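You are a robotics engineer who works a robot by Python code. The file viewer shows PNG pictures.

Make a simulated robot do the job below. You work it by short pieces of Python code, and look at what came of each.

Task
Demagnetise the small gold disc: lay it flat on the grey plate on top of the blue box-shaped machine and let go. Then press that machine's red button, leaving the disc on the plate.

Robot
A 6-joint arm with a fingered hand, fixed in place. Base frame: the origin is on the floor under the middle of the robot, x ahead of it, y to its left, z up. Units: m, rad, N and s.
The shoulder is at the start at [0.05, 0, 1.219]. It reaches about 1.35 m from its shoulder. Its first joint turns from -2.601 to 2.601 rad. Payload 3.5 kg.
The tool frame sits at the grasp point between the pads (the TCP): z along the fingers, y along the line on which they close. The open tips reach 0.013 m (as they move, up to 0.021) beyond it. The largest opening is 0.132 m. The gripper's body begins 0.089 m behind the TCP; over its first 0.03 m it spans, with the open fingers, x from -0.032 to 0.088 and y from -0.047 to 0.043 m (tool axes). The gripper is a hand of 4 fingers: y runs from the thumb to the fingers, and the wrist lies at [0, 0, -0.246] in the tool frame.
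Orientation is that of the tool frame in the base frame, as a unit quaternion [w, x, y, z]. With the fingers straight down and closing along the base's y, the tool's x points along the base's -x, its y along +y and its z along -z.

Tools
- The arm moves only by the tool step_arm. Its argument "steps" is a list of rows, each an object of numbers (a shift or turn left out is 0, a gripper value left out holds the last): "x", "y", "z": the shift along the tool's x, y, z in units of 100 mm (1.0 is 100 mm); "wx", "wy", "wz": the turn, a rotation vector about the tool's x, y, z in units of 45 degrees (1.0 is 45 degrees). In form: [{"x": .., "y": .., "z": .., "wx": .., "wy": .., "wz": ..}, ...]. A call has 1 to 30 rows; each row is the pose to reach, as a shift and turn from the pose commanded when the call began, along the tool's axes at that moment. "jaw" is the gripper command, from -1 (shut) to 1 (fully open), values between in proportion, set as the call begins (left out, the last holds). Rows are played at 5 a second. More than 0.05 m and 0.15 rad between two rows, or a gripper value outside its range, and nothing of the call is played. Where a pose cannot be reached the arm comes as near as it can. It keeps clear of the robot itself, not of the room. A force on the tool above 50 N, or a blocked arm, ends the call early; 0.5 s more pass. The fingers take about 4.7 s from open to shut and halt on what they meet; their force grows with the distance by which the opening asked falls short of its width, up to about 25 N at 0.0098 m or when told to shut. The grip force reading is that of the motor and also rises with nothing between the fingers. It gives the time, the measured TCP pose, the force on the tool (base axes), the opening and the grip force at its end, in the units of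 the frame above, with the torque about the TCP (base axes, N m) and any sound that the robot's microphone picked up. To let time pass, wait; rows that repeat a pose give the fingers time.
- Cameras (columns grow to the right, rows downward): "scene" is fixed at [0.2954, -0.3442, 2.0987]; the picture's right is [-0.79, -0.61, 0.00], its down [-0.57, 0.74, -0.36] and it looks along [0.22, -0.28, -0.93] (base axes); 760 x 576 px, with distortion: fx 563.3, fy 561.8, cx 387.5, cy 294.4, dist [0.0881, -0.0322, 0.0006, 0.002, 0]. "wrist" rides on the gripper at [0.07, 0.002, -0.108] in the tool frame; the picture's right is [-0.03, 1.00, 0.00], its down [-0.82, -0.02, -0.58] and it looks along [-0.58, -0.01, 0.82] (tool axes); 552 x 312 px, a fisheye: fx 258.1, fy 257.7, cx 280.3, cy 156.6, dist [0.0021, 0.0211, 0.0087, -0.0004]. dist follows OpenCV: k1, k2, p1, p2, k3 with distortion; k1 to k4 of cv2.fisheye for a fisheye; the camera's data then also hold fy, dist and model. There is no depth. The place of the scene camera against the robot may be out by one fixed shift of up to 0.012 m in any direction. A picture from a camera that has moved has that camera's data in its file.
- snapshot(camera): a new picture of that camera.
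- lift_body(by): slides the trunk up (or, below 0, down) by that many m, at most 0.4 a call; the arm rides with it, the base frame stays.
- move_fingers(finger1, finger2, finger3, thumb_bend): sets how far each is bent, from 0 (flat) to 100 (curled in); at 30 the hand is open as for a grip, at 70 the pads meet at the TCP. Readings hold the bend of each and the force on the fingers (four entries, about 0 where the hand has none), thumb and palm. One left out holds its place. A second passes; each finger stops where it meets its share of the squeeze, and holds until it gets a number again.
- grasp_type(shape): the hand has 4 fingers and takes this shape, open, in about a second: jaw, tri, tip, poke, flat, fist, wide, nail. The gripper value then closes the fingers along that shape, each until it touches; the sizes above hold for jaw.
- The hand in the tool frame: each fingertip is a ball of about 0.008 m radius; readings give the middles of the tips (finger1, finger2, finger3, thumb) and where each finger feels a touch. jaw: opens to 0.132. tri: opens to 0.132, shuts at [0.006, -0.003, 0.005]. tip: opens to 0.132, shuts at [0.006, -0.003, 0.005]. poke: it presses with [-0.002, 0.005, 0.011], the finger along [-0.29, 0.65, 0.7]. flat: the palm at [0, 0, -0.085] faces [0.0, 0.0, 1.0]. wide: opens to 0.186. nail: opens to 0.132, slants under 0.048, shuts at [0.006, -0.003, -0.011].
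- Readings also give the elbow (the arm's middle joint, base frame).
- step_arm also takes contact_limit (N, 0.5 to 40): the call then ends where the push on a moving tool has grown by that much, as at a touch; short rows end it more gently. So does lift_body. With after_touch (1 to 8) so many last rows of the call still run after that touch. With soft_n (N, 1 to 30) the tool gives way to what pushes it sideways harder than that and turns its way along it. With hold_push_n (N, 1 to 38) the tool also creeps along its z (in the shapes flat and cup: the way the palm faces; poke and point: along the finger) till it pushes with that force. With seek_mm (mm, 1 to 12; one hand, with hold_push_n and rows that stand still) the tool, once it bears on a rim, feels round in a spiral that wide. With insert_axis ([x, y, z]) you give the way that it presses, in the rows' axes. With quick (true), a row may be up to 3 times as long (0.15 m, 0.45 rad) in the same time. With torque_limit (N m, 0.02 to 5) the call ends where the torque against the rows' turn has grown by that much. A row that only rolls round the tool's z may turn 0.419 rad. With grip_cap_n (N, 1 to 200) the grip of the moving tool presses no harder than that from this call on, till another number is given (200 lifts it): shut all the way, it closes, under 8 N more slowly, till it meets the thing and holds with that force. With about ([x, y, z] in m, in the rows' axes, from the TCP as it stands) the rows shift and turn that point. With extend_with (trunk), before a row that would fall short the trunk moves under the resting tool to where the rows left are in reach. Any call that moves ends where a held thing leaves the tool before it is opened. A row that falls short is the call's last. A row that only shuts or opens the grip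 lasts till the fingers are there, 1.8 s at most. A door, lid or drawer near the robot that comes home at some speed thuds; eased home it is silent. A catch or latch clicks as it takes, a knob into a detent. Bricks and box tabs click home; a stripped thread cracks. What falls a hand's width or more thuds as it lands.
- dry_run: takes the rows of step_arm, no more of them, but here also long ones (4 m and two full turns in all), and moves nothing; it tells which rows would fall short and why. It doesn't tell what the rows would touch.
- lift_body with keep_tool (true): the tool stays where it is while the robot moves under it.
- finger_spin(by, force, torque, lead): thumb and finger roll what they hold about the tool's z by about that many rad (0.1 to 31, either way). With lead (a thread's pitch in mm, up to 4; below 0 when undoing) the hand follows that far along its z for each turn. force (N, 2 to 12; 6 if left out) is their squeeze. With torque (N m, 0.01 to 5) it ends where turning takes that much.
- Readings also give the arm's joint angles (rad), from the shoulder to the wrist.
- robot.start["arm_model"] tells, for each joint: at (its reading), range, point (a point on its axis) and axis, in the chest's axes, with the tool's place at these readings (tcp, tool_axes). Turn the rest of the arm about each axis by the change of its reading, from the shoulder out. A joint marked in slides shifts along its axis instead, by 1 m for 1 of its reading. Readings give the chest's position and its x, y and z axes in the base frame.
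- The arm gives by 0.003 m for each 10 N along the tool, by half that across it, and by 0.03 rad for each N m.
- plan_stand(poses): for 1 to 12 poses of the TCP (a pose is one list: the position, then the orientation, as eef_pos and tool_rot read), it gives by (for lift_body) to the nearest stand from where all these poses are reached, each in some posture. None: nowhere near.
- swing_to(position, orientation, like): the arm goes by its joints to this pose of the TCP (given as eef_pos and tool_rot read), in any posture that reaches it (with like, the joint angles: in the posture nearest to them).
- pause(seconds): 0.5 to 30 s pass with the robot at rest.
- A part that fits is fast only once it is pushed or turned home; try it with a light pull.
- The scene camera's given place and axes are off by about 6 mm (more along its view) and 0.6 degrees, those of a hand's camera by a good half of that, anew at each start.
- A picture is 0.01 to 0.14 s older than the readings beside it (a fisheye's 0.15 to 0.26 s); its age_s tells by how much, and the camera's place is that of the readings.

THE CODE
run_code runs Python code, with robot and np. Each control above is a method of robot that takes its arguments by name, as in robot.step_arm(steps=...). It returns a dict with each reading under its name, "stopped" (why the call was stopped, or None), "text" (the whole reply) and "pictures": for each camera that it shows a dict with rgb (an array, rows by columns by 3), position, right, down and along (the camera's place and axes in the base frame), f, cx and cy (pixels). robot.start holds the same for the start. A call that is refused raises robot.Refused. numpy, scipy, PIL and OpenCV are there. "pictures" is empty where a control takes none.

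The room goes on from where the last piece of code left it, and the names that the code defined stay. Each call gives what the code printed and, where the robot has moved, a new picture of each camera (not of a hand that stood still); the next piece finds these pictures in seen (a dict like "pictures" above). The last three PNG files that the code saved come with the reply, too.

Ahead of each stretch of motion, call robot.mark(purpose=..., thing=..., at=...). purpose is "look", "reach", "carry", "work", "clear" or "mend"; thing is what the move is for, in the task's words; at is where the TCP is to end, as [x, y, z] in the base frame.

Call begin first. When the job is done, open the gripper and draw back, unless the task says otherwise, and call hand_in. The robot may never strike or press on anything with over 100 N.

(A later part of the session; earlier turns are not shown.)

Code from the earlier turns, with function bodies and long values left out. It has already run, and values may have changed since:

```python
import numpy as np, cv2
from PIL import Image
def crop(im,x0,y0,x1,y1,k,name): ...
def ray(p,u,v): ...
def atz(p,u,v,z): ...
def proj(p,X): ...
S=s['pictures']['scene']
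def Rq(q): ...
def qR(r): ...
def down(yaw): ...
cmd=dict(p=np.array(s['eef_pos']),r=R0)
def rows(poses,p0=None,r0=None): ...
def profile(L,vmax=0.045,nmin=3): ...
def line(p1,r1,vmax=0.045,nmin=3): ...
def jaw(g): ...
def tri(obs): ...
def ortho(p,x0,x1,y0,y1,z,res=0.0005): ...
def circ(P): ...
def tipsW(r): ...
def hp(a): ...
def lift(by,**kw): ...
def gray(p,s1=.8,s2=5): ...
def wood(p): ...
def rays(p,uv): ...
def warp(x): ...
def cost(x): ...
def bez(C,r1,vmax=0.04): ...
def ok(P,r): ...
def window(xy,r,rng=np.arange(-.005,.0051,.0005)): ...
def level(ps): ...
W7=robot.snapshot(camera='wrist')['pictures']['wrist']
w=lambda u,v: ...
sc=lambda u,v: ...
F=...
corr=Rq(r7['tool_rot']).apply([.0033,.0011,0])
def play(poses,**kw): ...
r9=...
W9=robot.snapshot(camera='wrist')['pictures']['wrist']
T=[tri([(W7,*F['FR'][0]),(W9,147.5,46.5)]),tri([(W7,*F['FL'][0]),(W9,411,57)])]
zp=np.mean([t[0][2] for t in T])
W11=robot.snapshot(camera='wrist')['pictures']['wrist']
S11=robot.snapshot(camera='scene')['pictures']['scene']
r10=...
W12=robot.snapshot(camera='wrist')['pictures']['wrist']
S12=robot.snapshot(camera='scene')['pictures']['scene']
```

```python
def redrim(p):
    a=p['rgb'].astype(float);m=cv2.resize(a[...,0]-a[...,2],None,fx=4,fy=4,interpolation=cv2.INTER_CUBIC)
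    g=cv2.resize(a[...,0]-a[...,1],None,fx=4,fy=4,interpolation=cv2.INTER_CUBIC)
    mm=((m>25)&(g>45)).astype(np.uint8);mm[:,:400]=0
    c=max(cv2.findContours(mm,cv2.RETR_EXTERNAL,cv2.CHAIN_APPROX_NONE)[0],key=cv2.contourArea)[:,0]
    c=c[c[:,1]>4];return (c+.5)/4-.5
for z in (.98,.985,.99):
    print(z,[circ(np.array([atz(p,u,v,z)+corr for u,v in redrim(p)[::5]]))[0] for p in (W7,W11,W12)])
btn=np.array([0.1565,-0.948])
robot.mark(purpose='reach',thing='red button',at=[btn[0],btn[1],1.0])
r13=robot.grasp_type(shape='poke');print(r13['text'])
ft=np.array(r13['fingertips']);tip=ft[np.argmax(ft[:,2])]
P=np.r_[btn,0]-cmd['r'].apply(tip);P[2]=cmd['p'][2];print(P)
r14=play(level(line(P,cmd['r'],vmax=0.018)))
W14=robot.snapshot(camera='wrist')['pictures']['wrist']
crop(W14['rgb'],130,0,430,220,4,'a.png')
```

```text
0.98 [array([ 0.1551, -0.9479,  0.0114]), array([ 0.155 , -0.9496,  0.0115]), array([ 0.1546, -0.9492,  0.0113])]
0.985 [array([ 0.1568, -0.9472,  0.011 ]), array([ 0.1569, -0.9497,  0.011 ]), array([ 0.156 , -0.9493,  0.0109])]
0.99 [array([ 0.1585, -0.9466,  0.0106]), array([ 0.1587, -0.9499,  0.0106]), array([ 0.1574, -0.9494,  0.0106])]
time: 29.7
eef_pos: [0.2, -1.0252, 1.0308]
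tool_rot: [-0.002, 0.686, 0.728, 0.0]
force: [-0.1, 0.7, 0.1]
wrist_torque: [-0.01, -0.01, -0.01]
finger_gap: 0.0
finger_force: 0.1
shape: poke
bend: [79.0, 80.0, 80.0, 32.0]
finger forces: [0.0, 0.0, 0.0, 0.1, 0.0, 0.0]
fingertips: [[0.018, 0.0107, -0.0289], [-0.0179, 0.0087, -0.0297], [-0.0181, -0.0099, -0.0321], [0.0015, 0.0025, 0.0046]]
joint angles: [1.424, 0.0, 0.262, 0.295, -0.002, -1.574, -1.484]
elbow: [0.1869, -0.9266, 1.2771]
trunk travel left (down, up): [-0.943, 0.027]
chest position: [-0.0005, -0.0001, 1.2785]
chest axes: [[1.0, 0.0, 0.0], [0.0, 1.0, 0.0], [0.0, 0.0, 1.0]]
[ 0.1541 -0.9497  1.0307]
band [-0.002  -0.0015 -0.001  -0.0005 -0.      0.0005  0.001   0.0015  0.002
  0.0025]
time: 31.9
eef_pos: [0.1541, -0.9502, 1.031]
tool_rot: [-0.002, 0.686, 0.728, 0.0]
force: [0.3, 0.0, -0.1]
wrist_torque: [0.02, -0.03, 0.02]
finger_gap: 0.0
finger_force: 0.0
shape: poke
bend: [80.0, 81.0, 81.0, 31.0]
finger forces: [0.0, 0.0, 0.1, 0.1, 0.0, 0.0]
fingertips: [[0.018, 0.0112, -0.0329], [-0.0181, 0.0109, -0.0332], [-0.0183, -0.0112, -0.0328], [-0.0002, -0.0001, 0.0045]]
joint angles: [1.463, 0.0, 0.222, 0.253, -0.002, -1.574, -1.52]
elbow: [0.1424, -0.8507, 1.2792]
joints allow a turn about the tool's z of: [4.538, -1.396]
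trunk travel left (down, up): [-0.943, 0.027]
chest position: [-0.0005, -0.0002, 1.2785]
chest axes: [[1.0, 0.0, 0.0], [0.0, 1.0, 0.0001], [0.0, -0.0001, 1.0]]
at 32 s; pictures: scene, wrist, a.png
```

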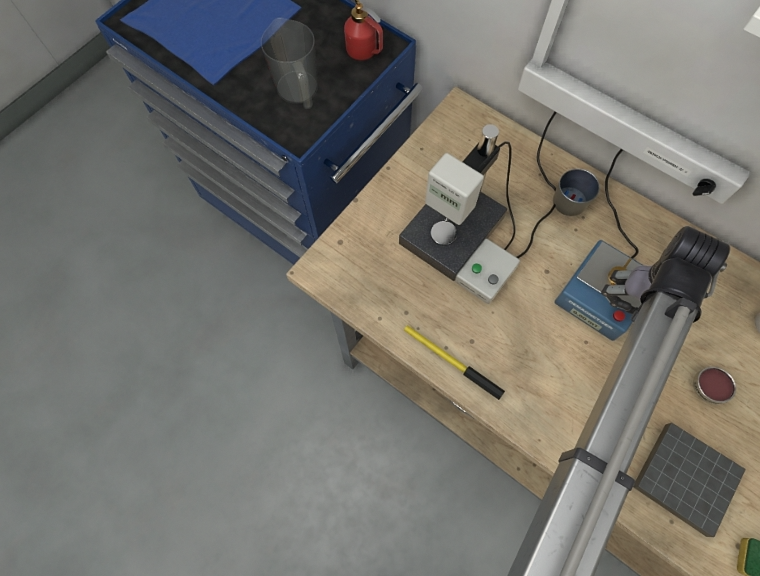

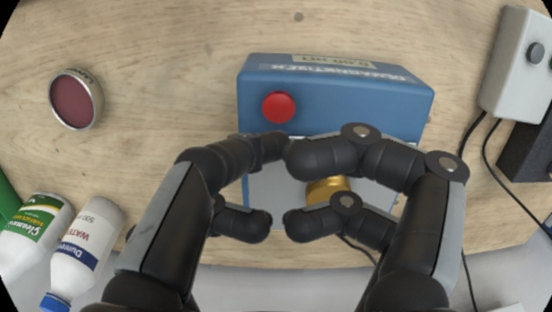

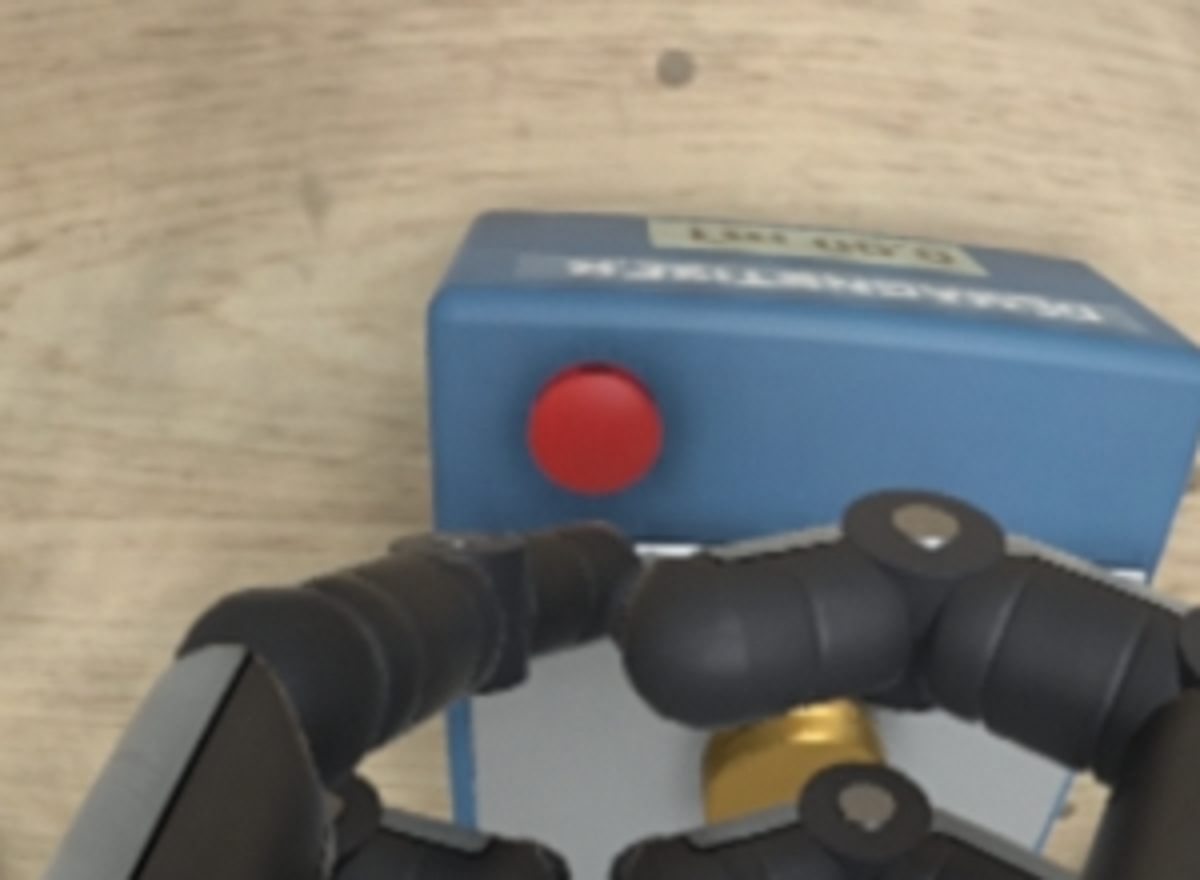

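```python
for z in (.98,.985,.99):
    print(z,[circ(np.array([atz(p,u,v,z)+corr for u,v in redrim(p)[::5]]))[0] for p in (W12,W14)])
S14=robot.snapshot(camera='scene')['pictures']['scene']
robot.mark(purpose='work',thing='red button',at=[0.1545,-0.950,0.996])
r15=lift(-0.041,contact_limit=8)
W15=robot.snapshot(camera='wrist')['pictures']['wrist']
crop(W15['rgb'],160,30,460,250,4,'a.png')
S15=robot.snapshot(camera='scene')['pictures']['scene']
crop(S15['rgb'],540,225,680,355,7,'b.png')
```

```text
0.98 [array([ 0.1546, -0.9492,  0.0113]), array([ 0.1538, -0.9487,  0.0115])]
0.985 [array([ 0.156 , -0.9493,  0.0109]), array([ 0.1538, -0.9464,  0.0111])]
0.99 [array([ 0.1574, -0.9494,  0.0106]), array([ 0.1538, -0.9442,  0.0108])]
time: 34.9
eef_pos: [0.1527, -0.9498, 0.9939]
tool_rot: [-0.002, 0.686, 0.728, 0.0]
force: [-1.6, -0.4, 3.5]
wrist_torque: [-0.04, -0.04, -0.01]
finger_gap: 0.0
finger_force: 0.1
shape: poke
bend: [80.0, 81.0, 81.0, 31.0]
finger forces: [0.0, 0.1, 0.1, 0.0, 3.1, 0.0]
fingertips: [[0.018, 0.0112, -0.0329], [-0.0181, 0.0109, -0.0332], [-0.0183, -0.0112, -0.0328], [-0.0003, 0.0005, 0.0047]]
touch: [-, -, -, [0.0007, 0.0011, 0.0146]]
joint angles: [1.463, 0.0, 0.223, 0.253, -0.002, -1.574, -1.52]
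elbow: [0.143, -0.8513, 1.2382]
trunk travel left (down, up): [-0.905, 0.065]
chest position: [-0.0008, 0.0009, 1.2394]
chest axes: [[1.0, 0.0, 0.0001], [0.0, 1.0, -0.0003], [-0.0001, 0.0003, 1.0]]
heard: click
stopped: the force on the tool changed by as much as was asked; the commanded pose is now the measured one
at 35 s; pictures: scene, wrist, a.png, b.png
```

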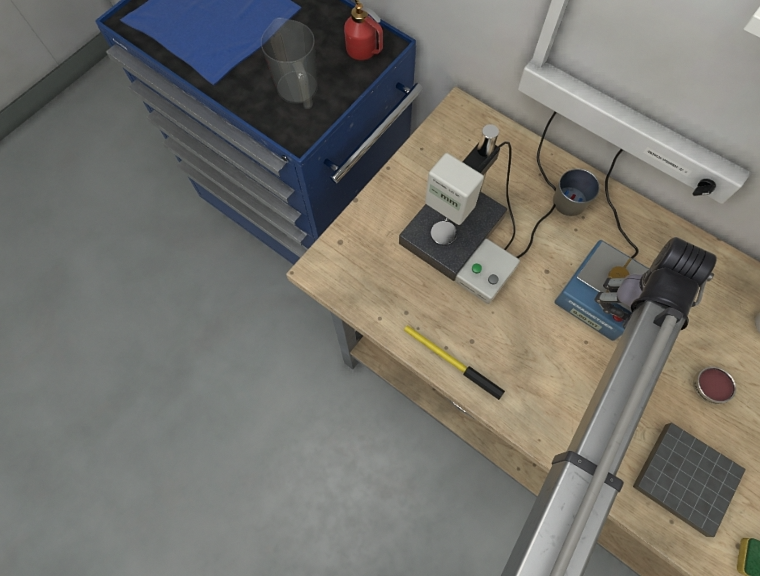

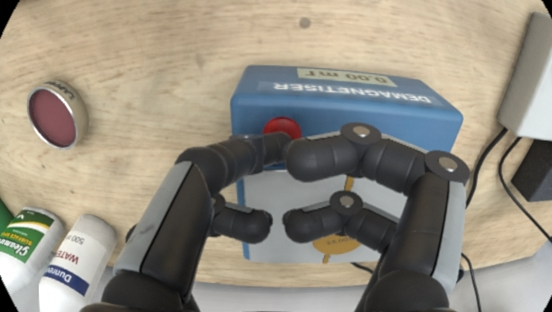

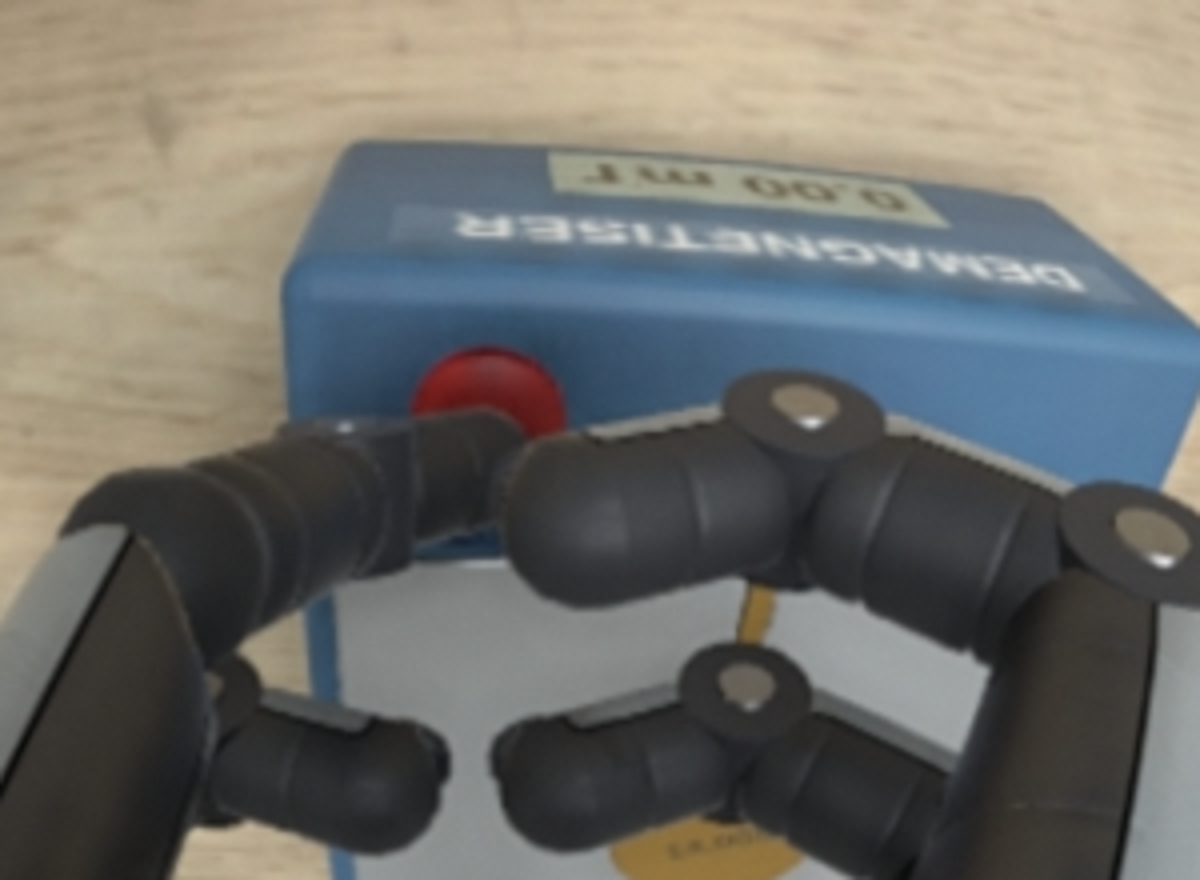

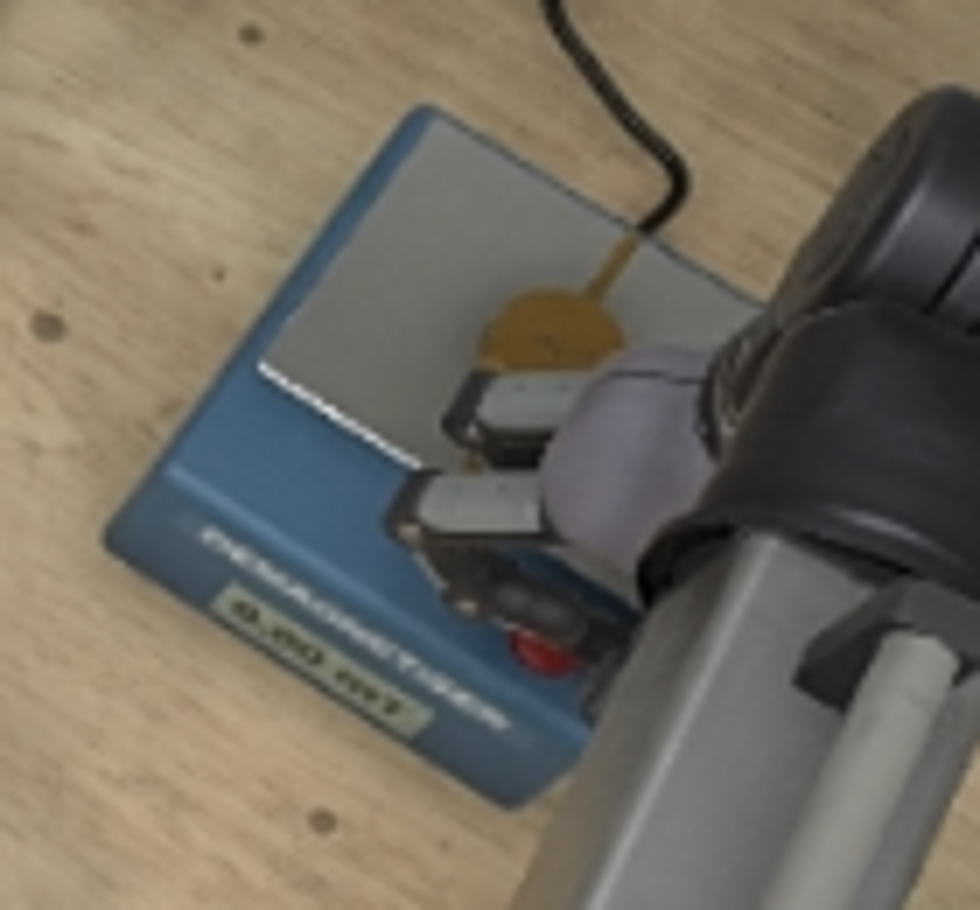

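```python
cmd['p']=np.array(r15['eef_pos']);cmd['r']=Rq(r15['tool_rot'])
robot.mark(purpose='clear',thing='red button',at=[0.141,-0.84,1.044])
r16=lift(0.05)
r17=play(level(line([0.141,-0.84,cmd['p'][2]],cmd['r'],vmax=0.022)),jaw=1)
if r17['finger_gap']<0.03:
    print(robot.grasp_type(shape='jaw')['text'])
W17=robot.snapshot(camera='wrist')['pictures']['wrist']
crop(W17['rgb'],180,110,460,312,4,'a.png')
S17=robot.snapshot(camera='scene')['pictures']['scene']
crop(S17['rgb'],540,225,680,355,7,'b.png')
```

```text
time: 36.1
eef_pos: [0.1534, -0.9497, 1.0451]
tool_rot: [-0.002, 0.686, 0.728, 0.0]
force: [-0.3, -0.4, 0.3]
wrist_torque: [0.02, -0.02, -0.03]
finger_gap: 0.0
finger_force: 0.1
shape: poke
bend: [80.0, 81.0, 81.0, 30.0]
finger forces: [0.1, 0.0, 0.0, 0.0, 0.1, 0.0]
fingertips: [[0.018, 0.0112, -0.0329], [-0.0181, 0.0109, -0.0332], [-0.0183, -0.0112, -0.0328], [-0.0003, 0.0, 0.0062]]
joint angles: [1.463, 0.0, 0.223, 0.253, -0.002, -1.574, -1.52]
elbow: [0.1405, -0.8511, 1.29]
trunk travel left (down, up): [-0.955, 0.015]
chest position: [-0.0001, -0.0002, 1.2918]
chest axes: [[1.0, 0.0, 0.0], [0.0, 1.0, 0.0001], [0.0, -0.0001, 1.0]]
band [-0.002  -0.0015 -0.001  -0.0005 -0.      0.0005  0.001   0.0015  0.002
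  0.0025]
time: 38.3
eef_pos: [0.1428, -0.8404, 1.0441]
tool_rot: [-0.002, 0.686, 0.728, 0.0]
force: [-1.0, -0.2, 0.2]
wrist_torque: [0.01, 0.02, 0.0]
finger_gap: 0.0
finger_force: 0.0
shape: poke
bend: [80.0, 81.0, 81.0, 30.0]
finger forces: [0.0, 0.0, 0.1, 0.0, 0.1, 0.0]
fingertips: [[0.018, 0.0112, -0.0329], [-0.0181, 0.0109, -0.0332], [-0.0183, -0.0112, -0.0328], [-0.0003, 0.0, 0.0062]]
joint angles: [1.463, 0.0, 0.168, 0.199, -0.002, -1.574, -1.522]
elbow: [0.1323, -0.7415, 1.2907]
joints allow a turn about the tool's z of: [4.538, -1.396]
trunk travel left (down, up): [-0.955, 0.015]
chest position: [-0.0001, -0.0001, 1.2917]
chest axes: [[1.0, 0.0, 0.0], [0.0, 1.0, 0.0], [0.0, 0.0, 1.0]]
time: 39.2
eef_pos: [0.1429, -0.8405, 1.0441]
tool_rot: [-0.002, 0.686, 0.728, 0.0]
force: [-0.5, 0.7, -0.1]
wrist_torque: [-0.01, -0.03, -0.01]
finger_gap: 0.1287
finger_force: 0.1
shape: jaw
bend: [33.0, 33.0, 33.0, 31.0]
finger forces: [0.1, 0.0, 0.1, 0.0, 0.0, 0.1]
fingertips: [[0.018, 0.0689, 0.0058], [-0.0178, 0.0692, 0.0063], [-0.0172, -0.0688, 0.0065], [0.0169, -0.0699, 0.0067]]
joint angles: [1.463, 0.0, 0.168, 0.199, -0.002, -1.574, -1.52]
elbow: [0.1323, -0.7415, 1.2907]
trunk travel left (down, up): [-0.955, 0.015]
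chest position: [-0.0001, -0.0001, 1.2917]
chest axes: [[1.0, 0.0, 0.0], [0.0, 1.0, 0.0], [0.0, 0.0, 1.0]]
at 39 s; pictures: scene, wrist, a.png, b.png
```

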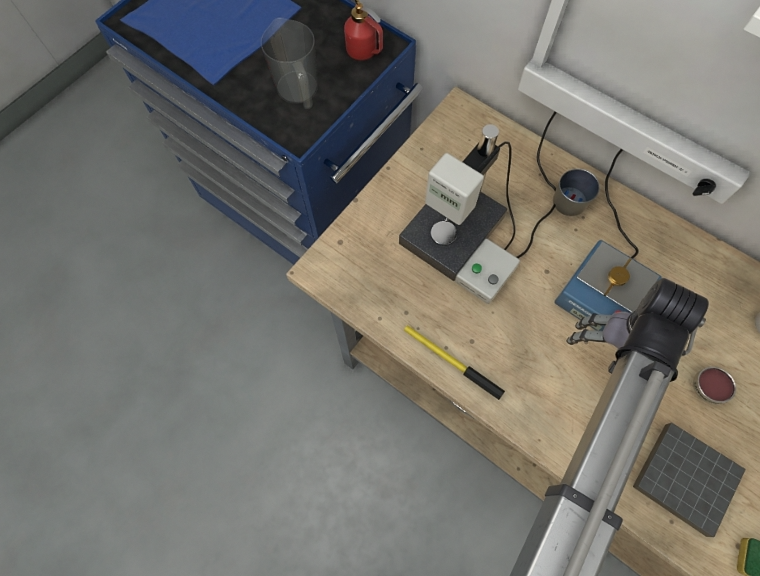

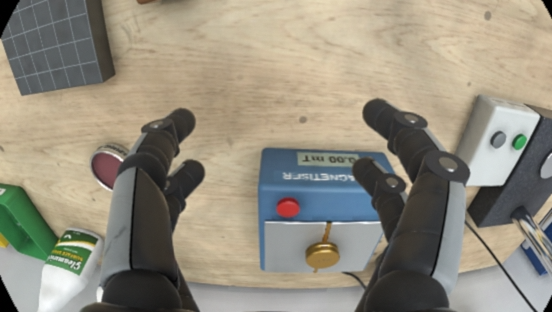

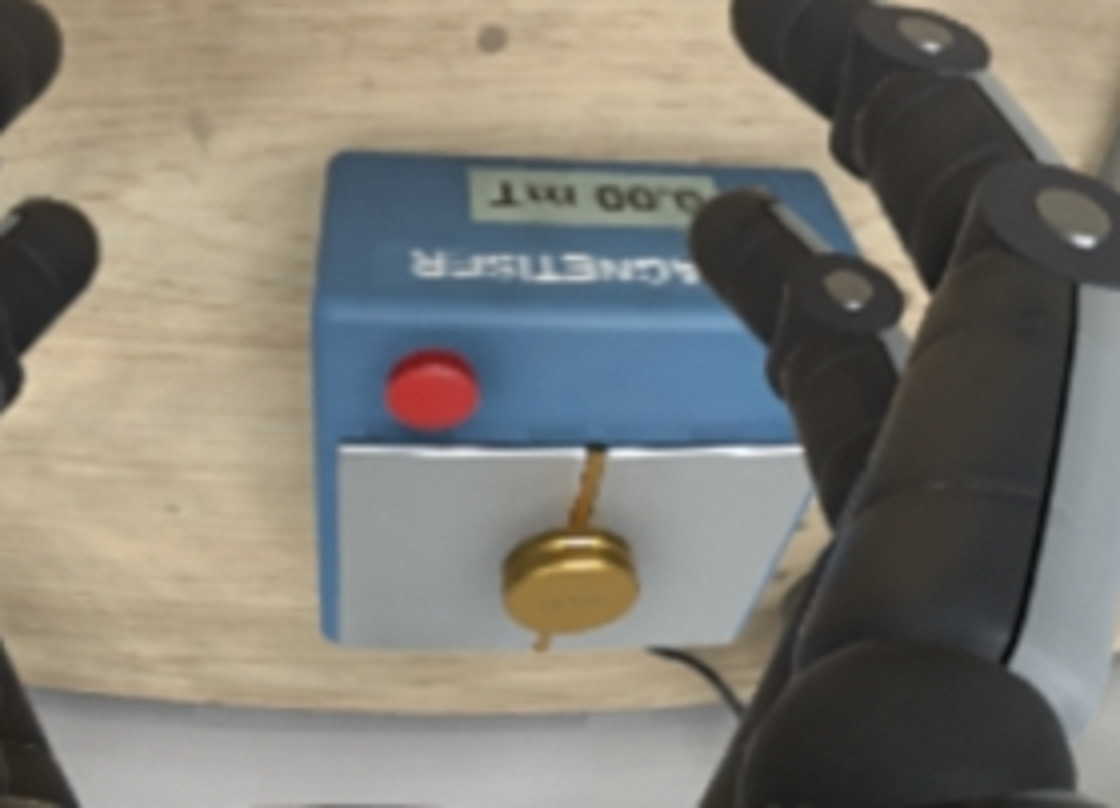

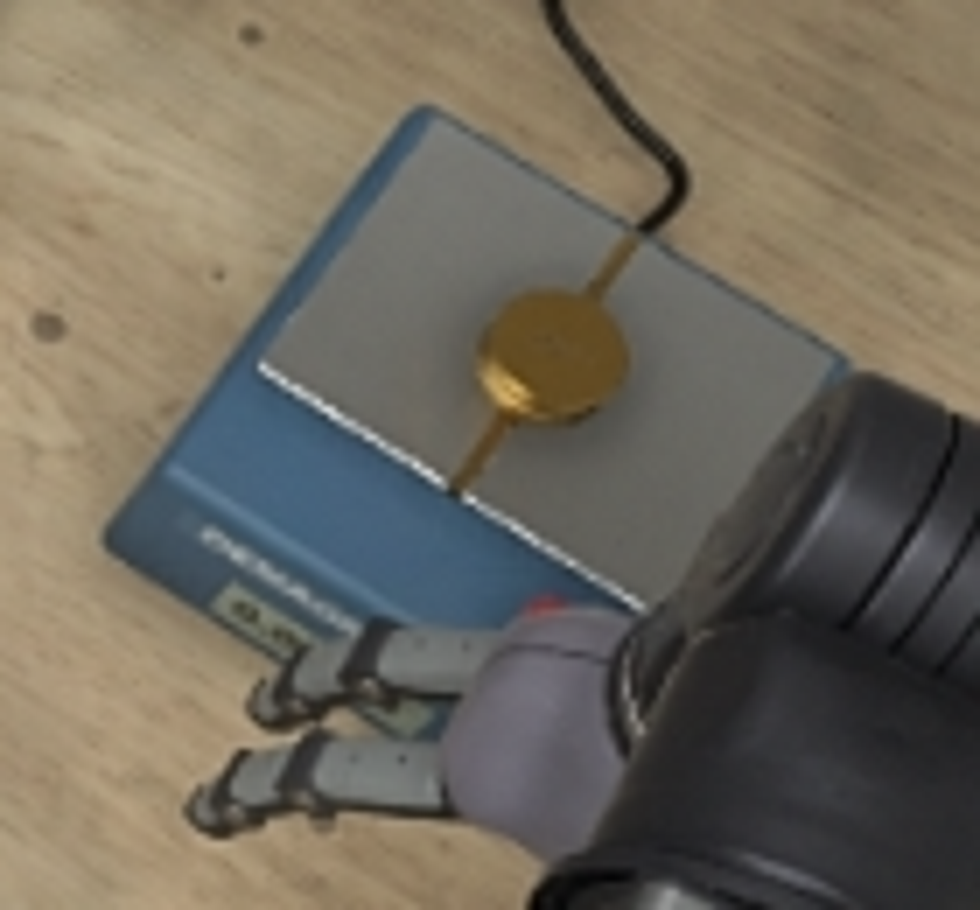

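```python
print(robot.pause(seconds=2)['text'])
S18=robot.snapshot(camera='scene')['pictures']['scene']
d=np.abs(S18['rgb'].astype(int)-S['rgb'].astype(int)).clip(0,85)*3
Image.fromarray(d.astype(np.uint8)).save('a.png')
```

```text
time: 41.2
eef_pos: [0.1429, -0.8405, 1.0441]
tool_rot: [-0.002, 0.686, 0.728, 0.0]
force: [0.9, 0.3, -0.4]
mean force: [-0.1, 0.01, -0.02]
wrist_torque: [0.02, -0.01, 0.01]
finger_gap: 0.131
finger_force: 0.1
shape: jaw
bend: [30.0, 30.0, 30.0, 31.0]
finger forces: [0.0, 0.1, 0.0, 0.0, 0.1, 0.1]
fingertips: [[0.0177, 0.0738, 0.0049], [-0.0186, 0.0741, 0.0051], [-0.0179, -0.0741, 0.0048], [0.0181, -0.0751, 0.0058]]
joint angles: [1.463, 0.0, 0.168, 0.199, -0.002, -1.574, -1.52]
elbow: [0.1323, -0.7415, 1.2907]
trunk travel left (down, up): [-0.955, 0.015]
chest position: [-0.0001, -0.0001, 1.2917]
chest axes: [[1.0, 0.0, 0.0], [0.0, 1.0, 0.0], [0.0, 0.0, 1.0]]
at 41 s; pictures: scene, wrist, a.png
```

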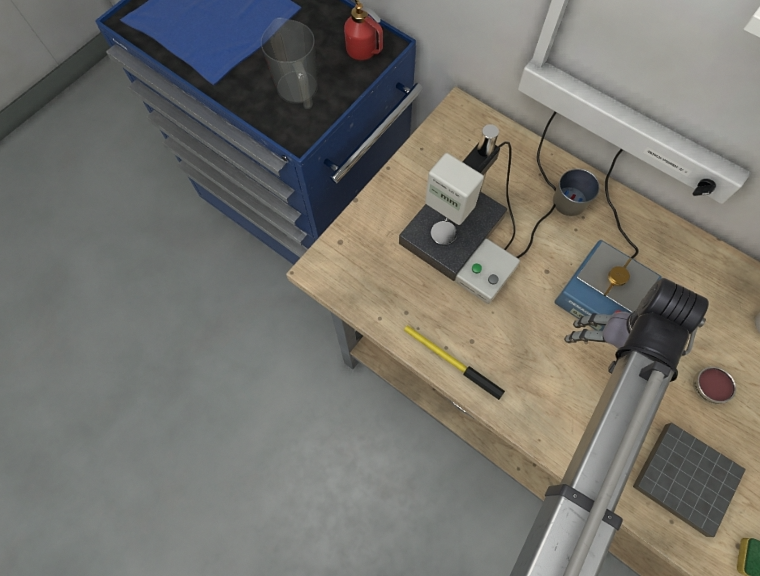

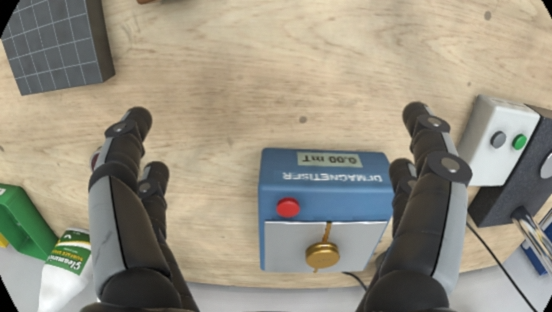

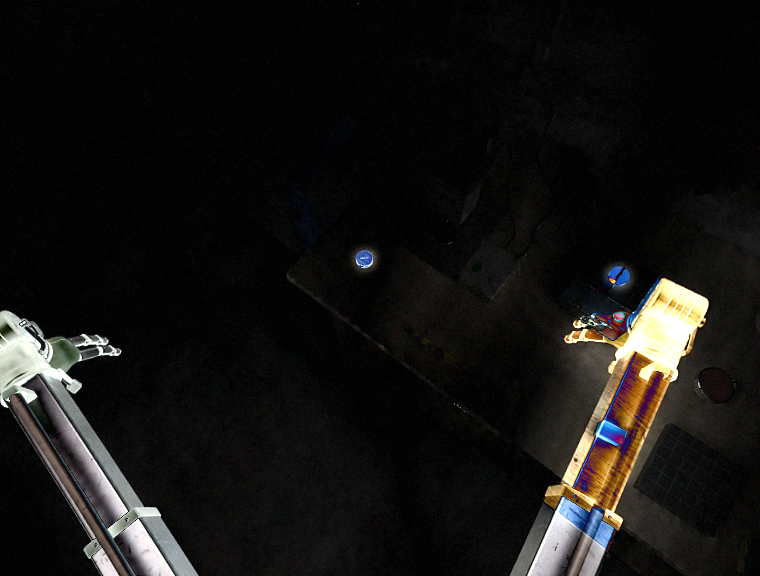

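Request:
hand_in()

```text
Handed in.
```

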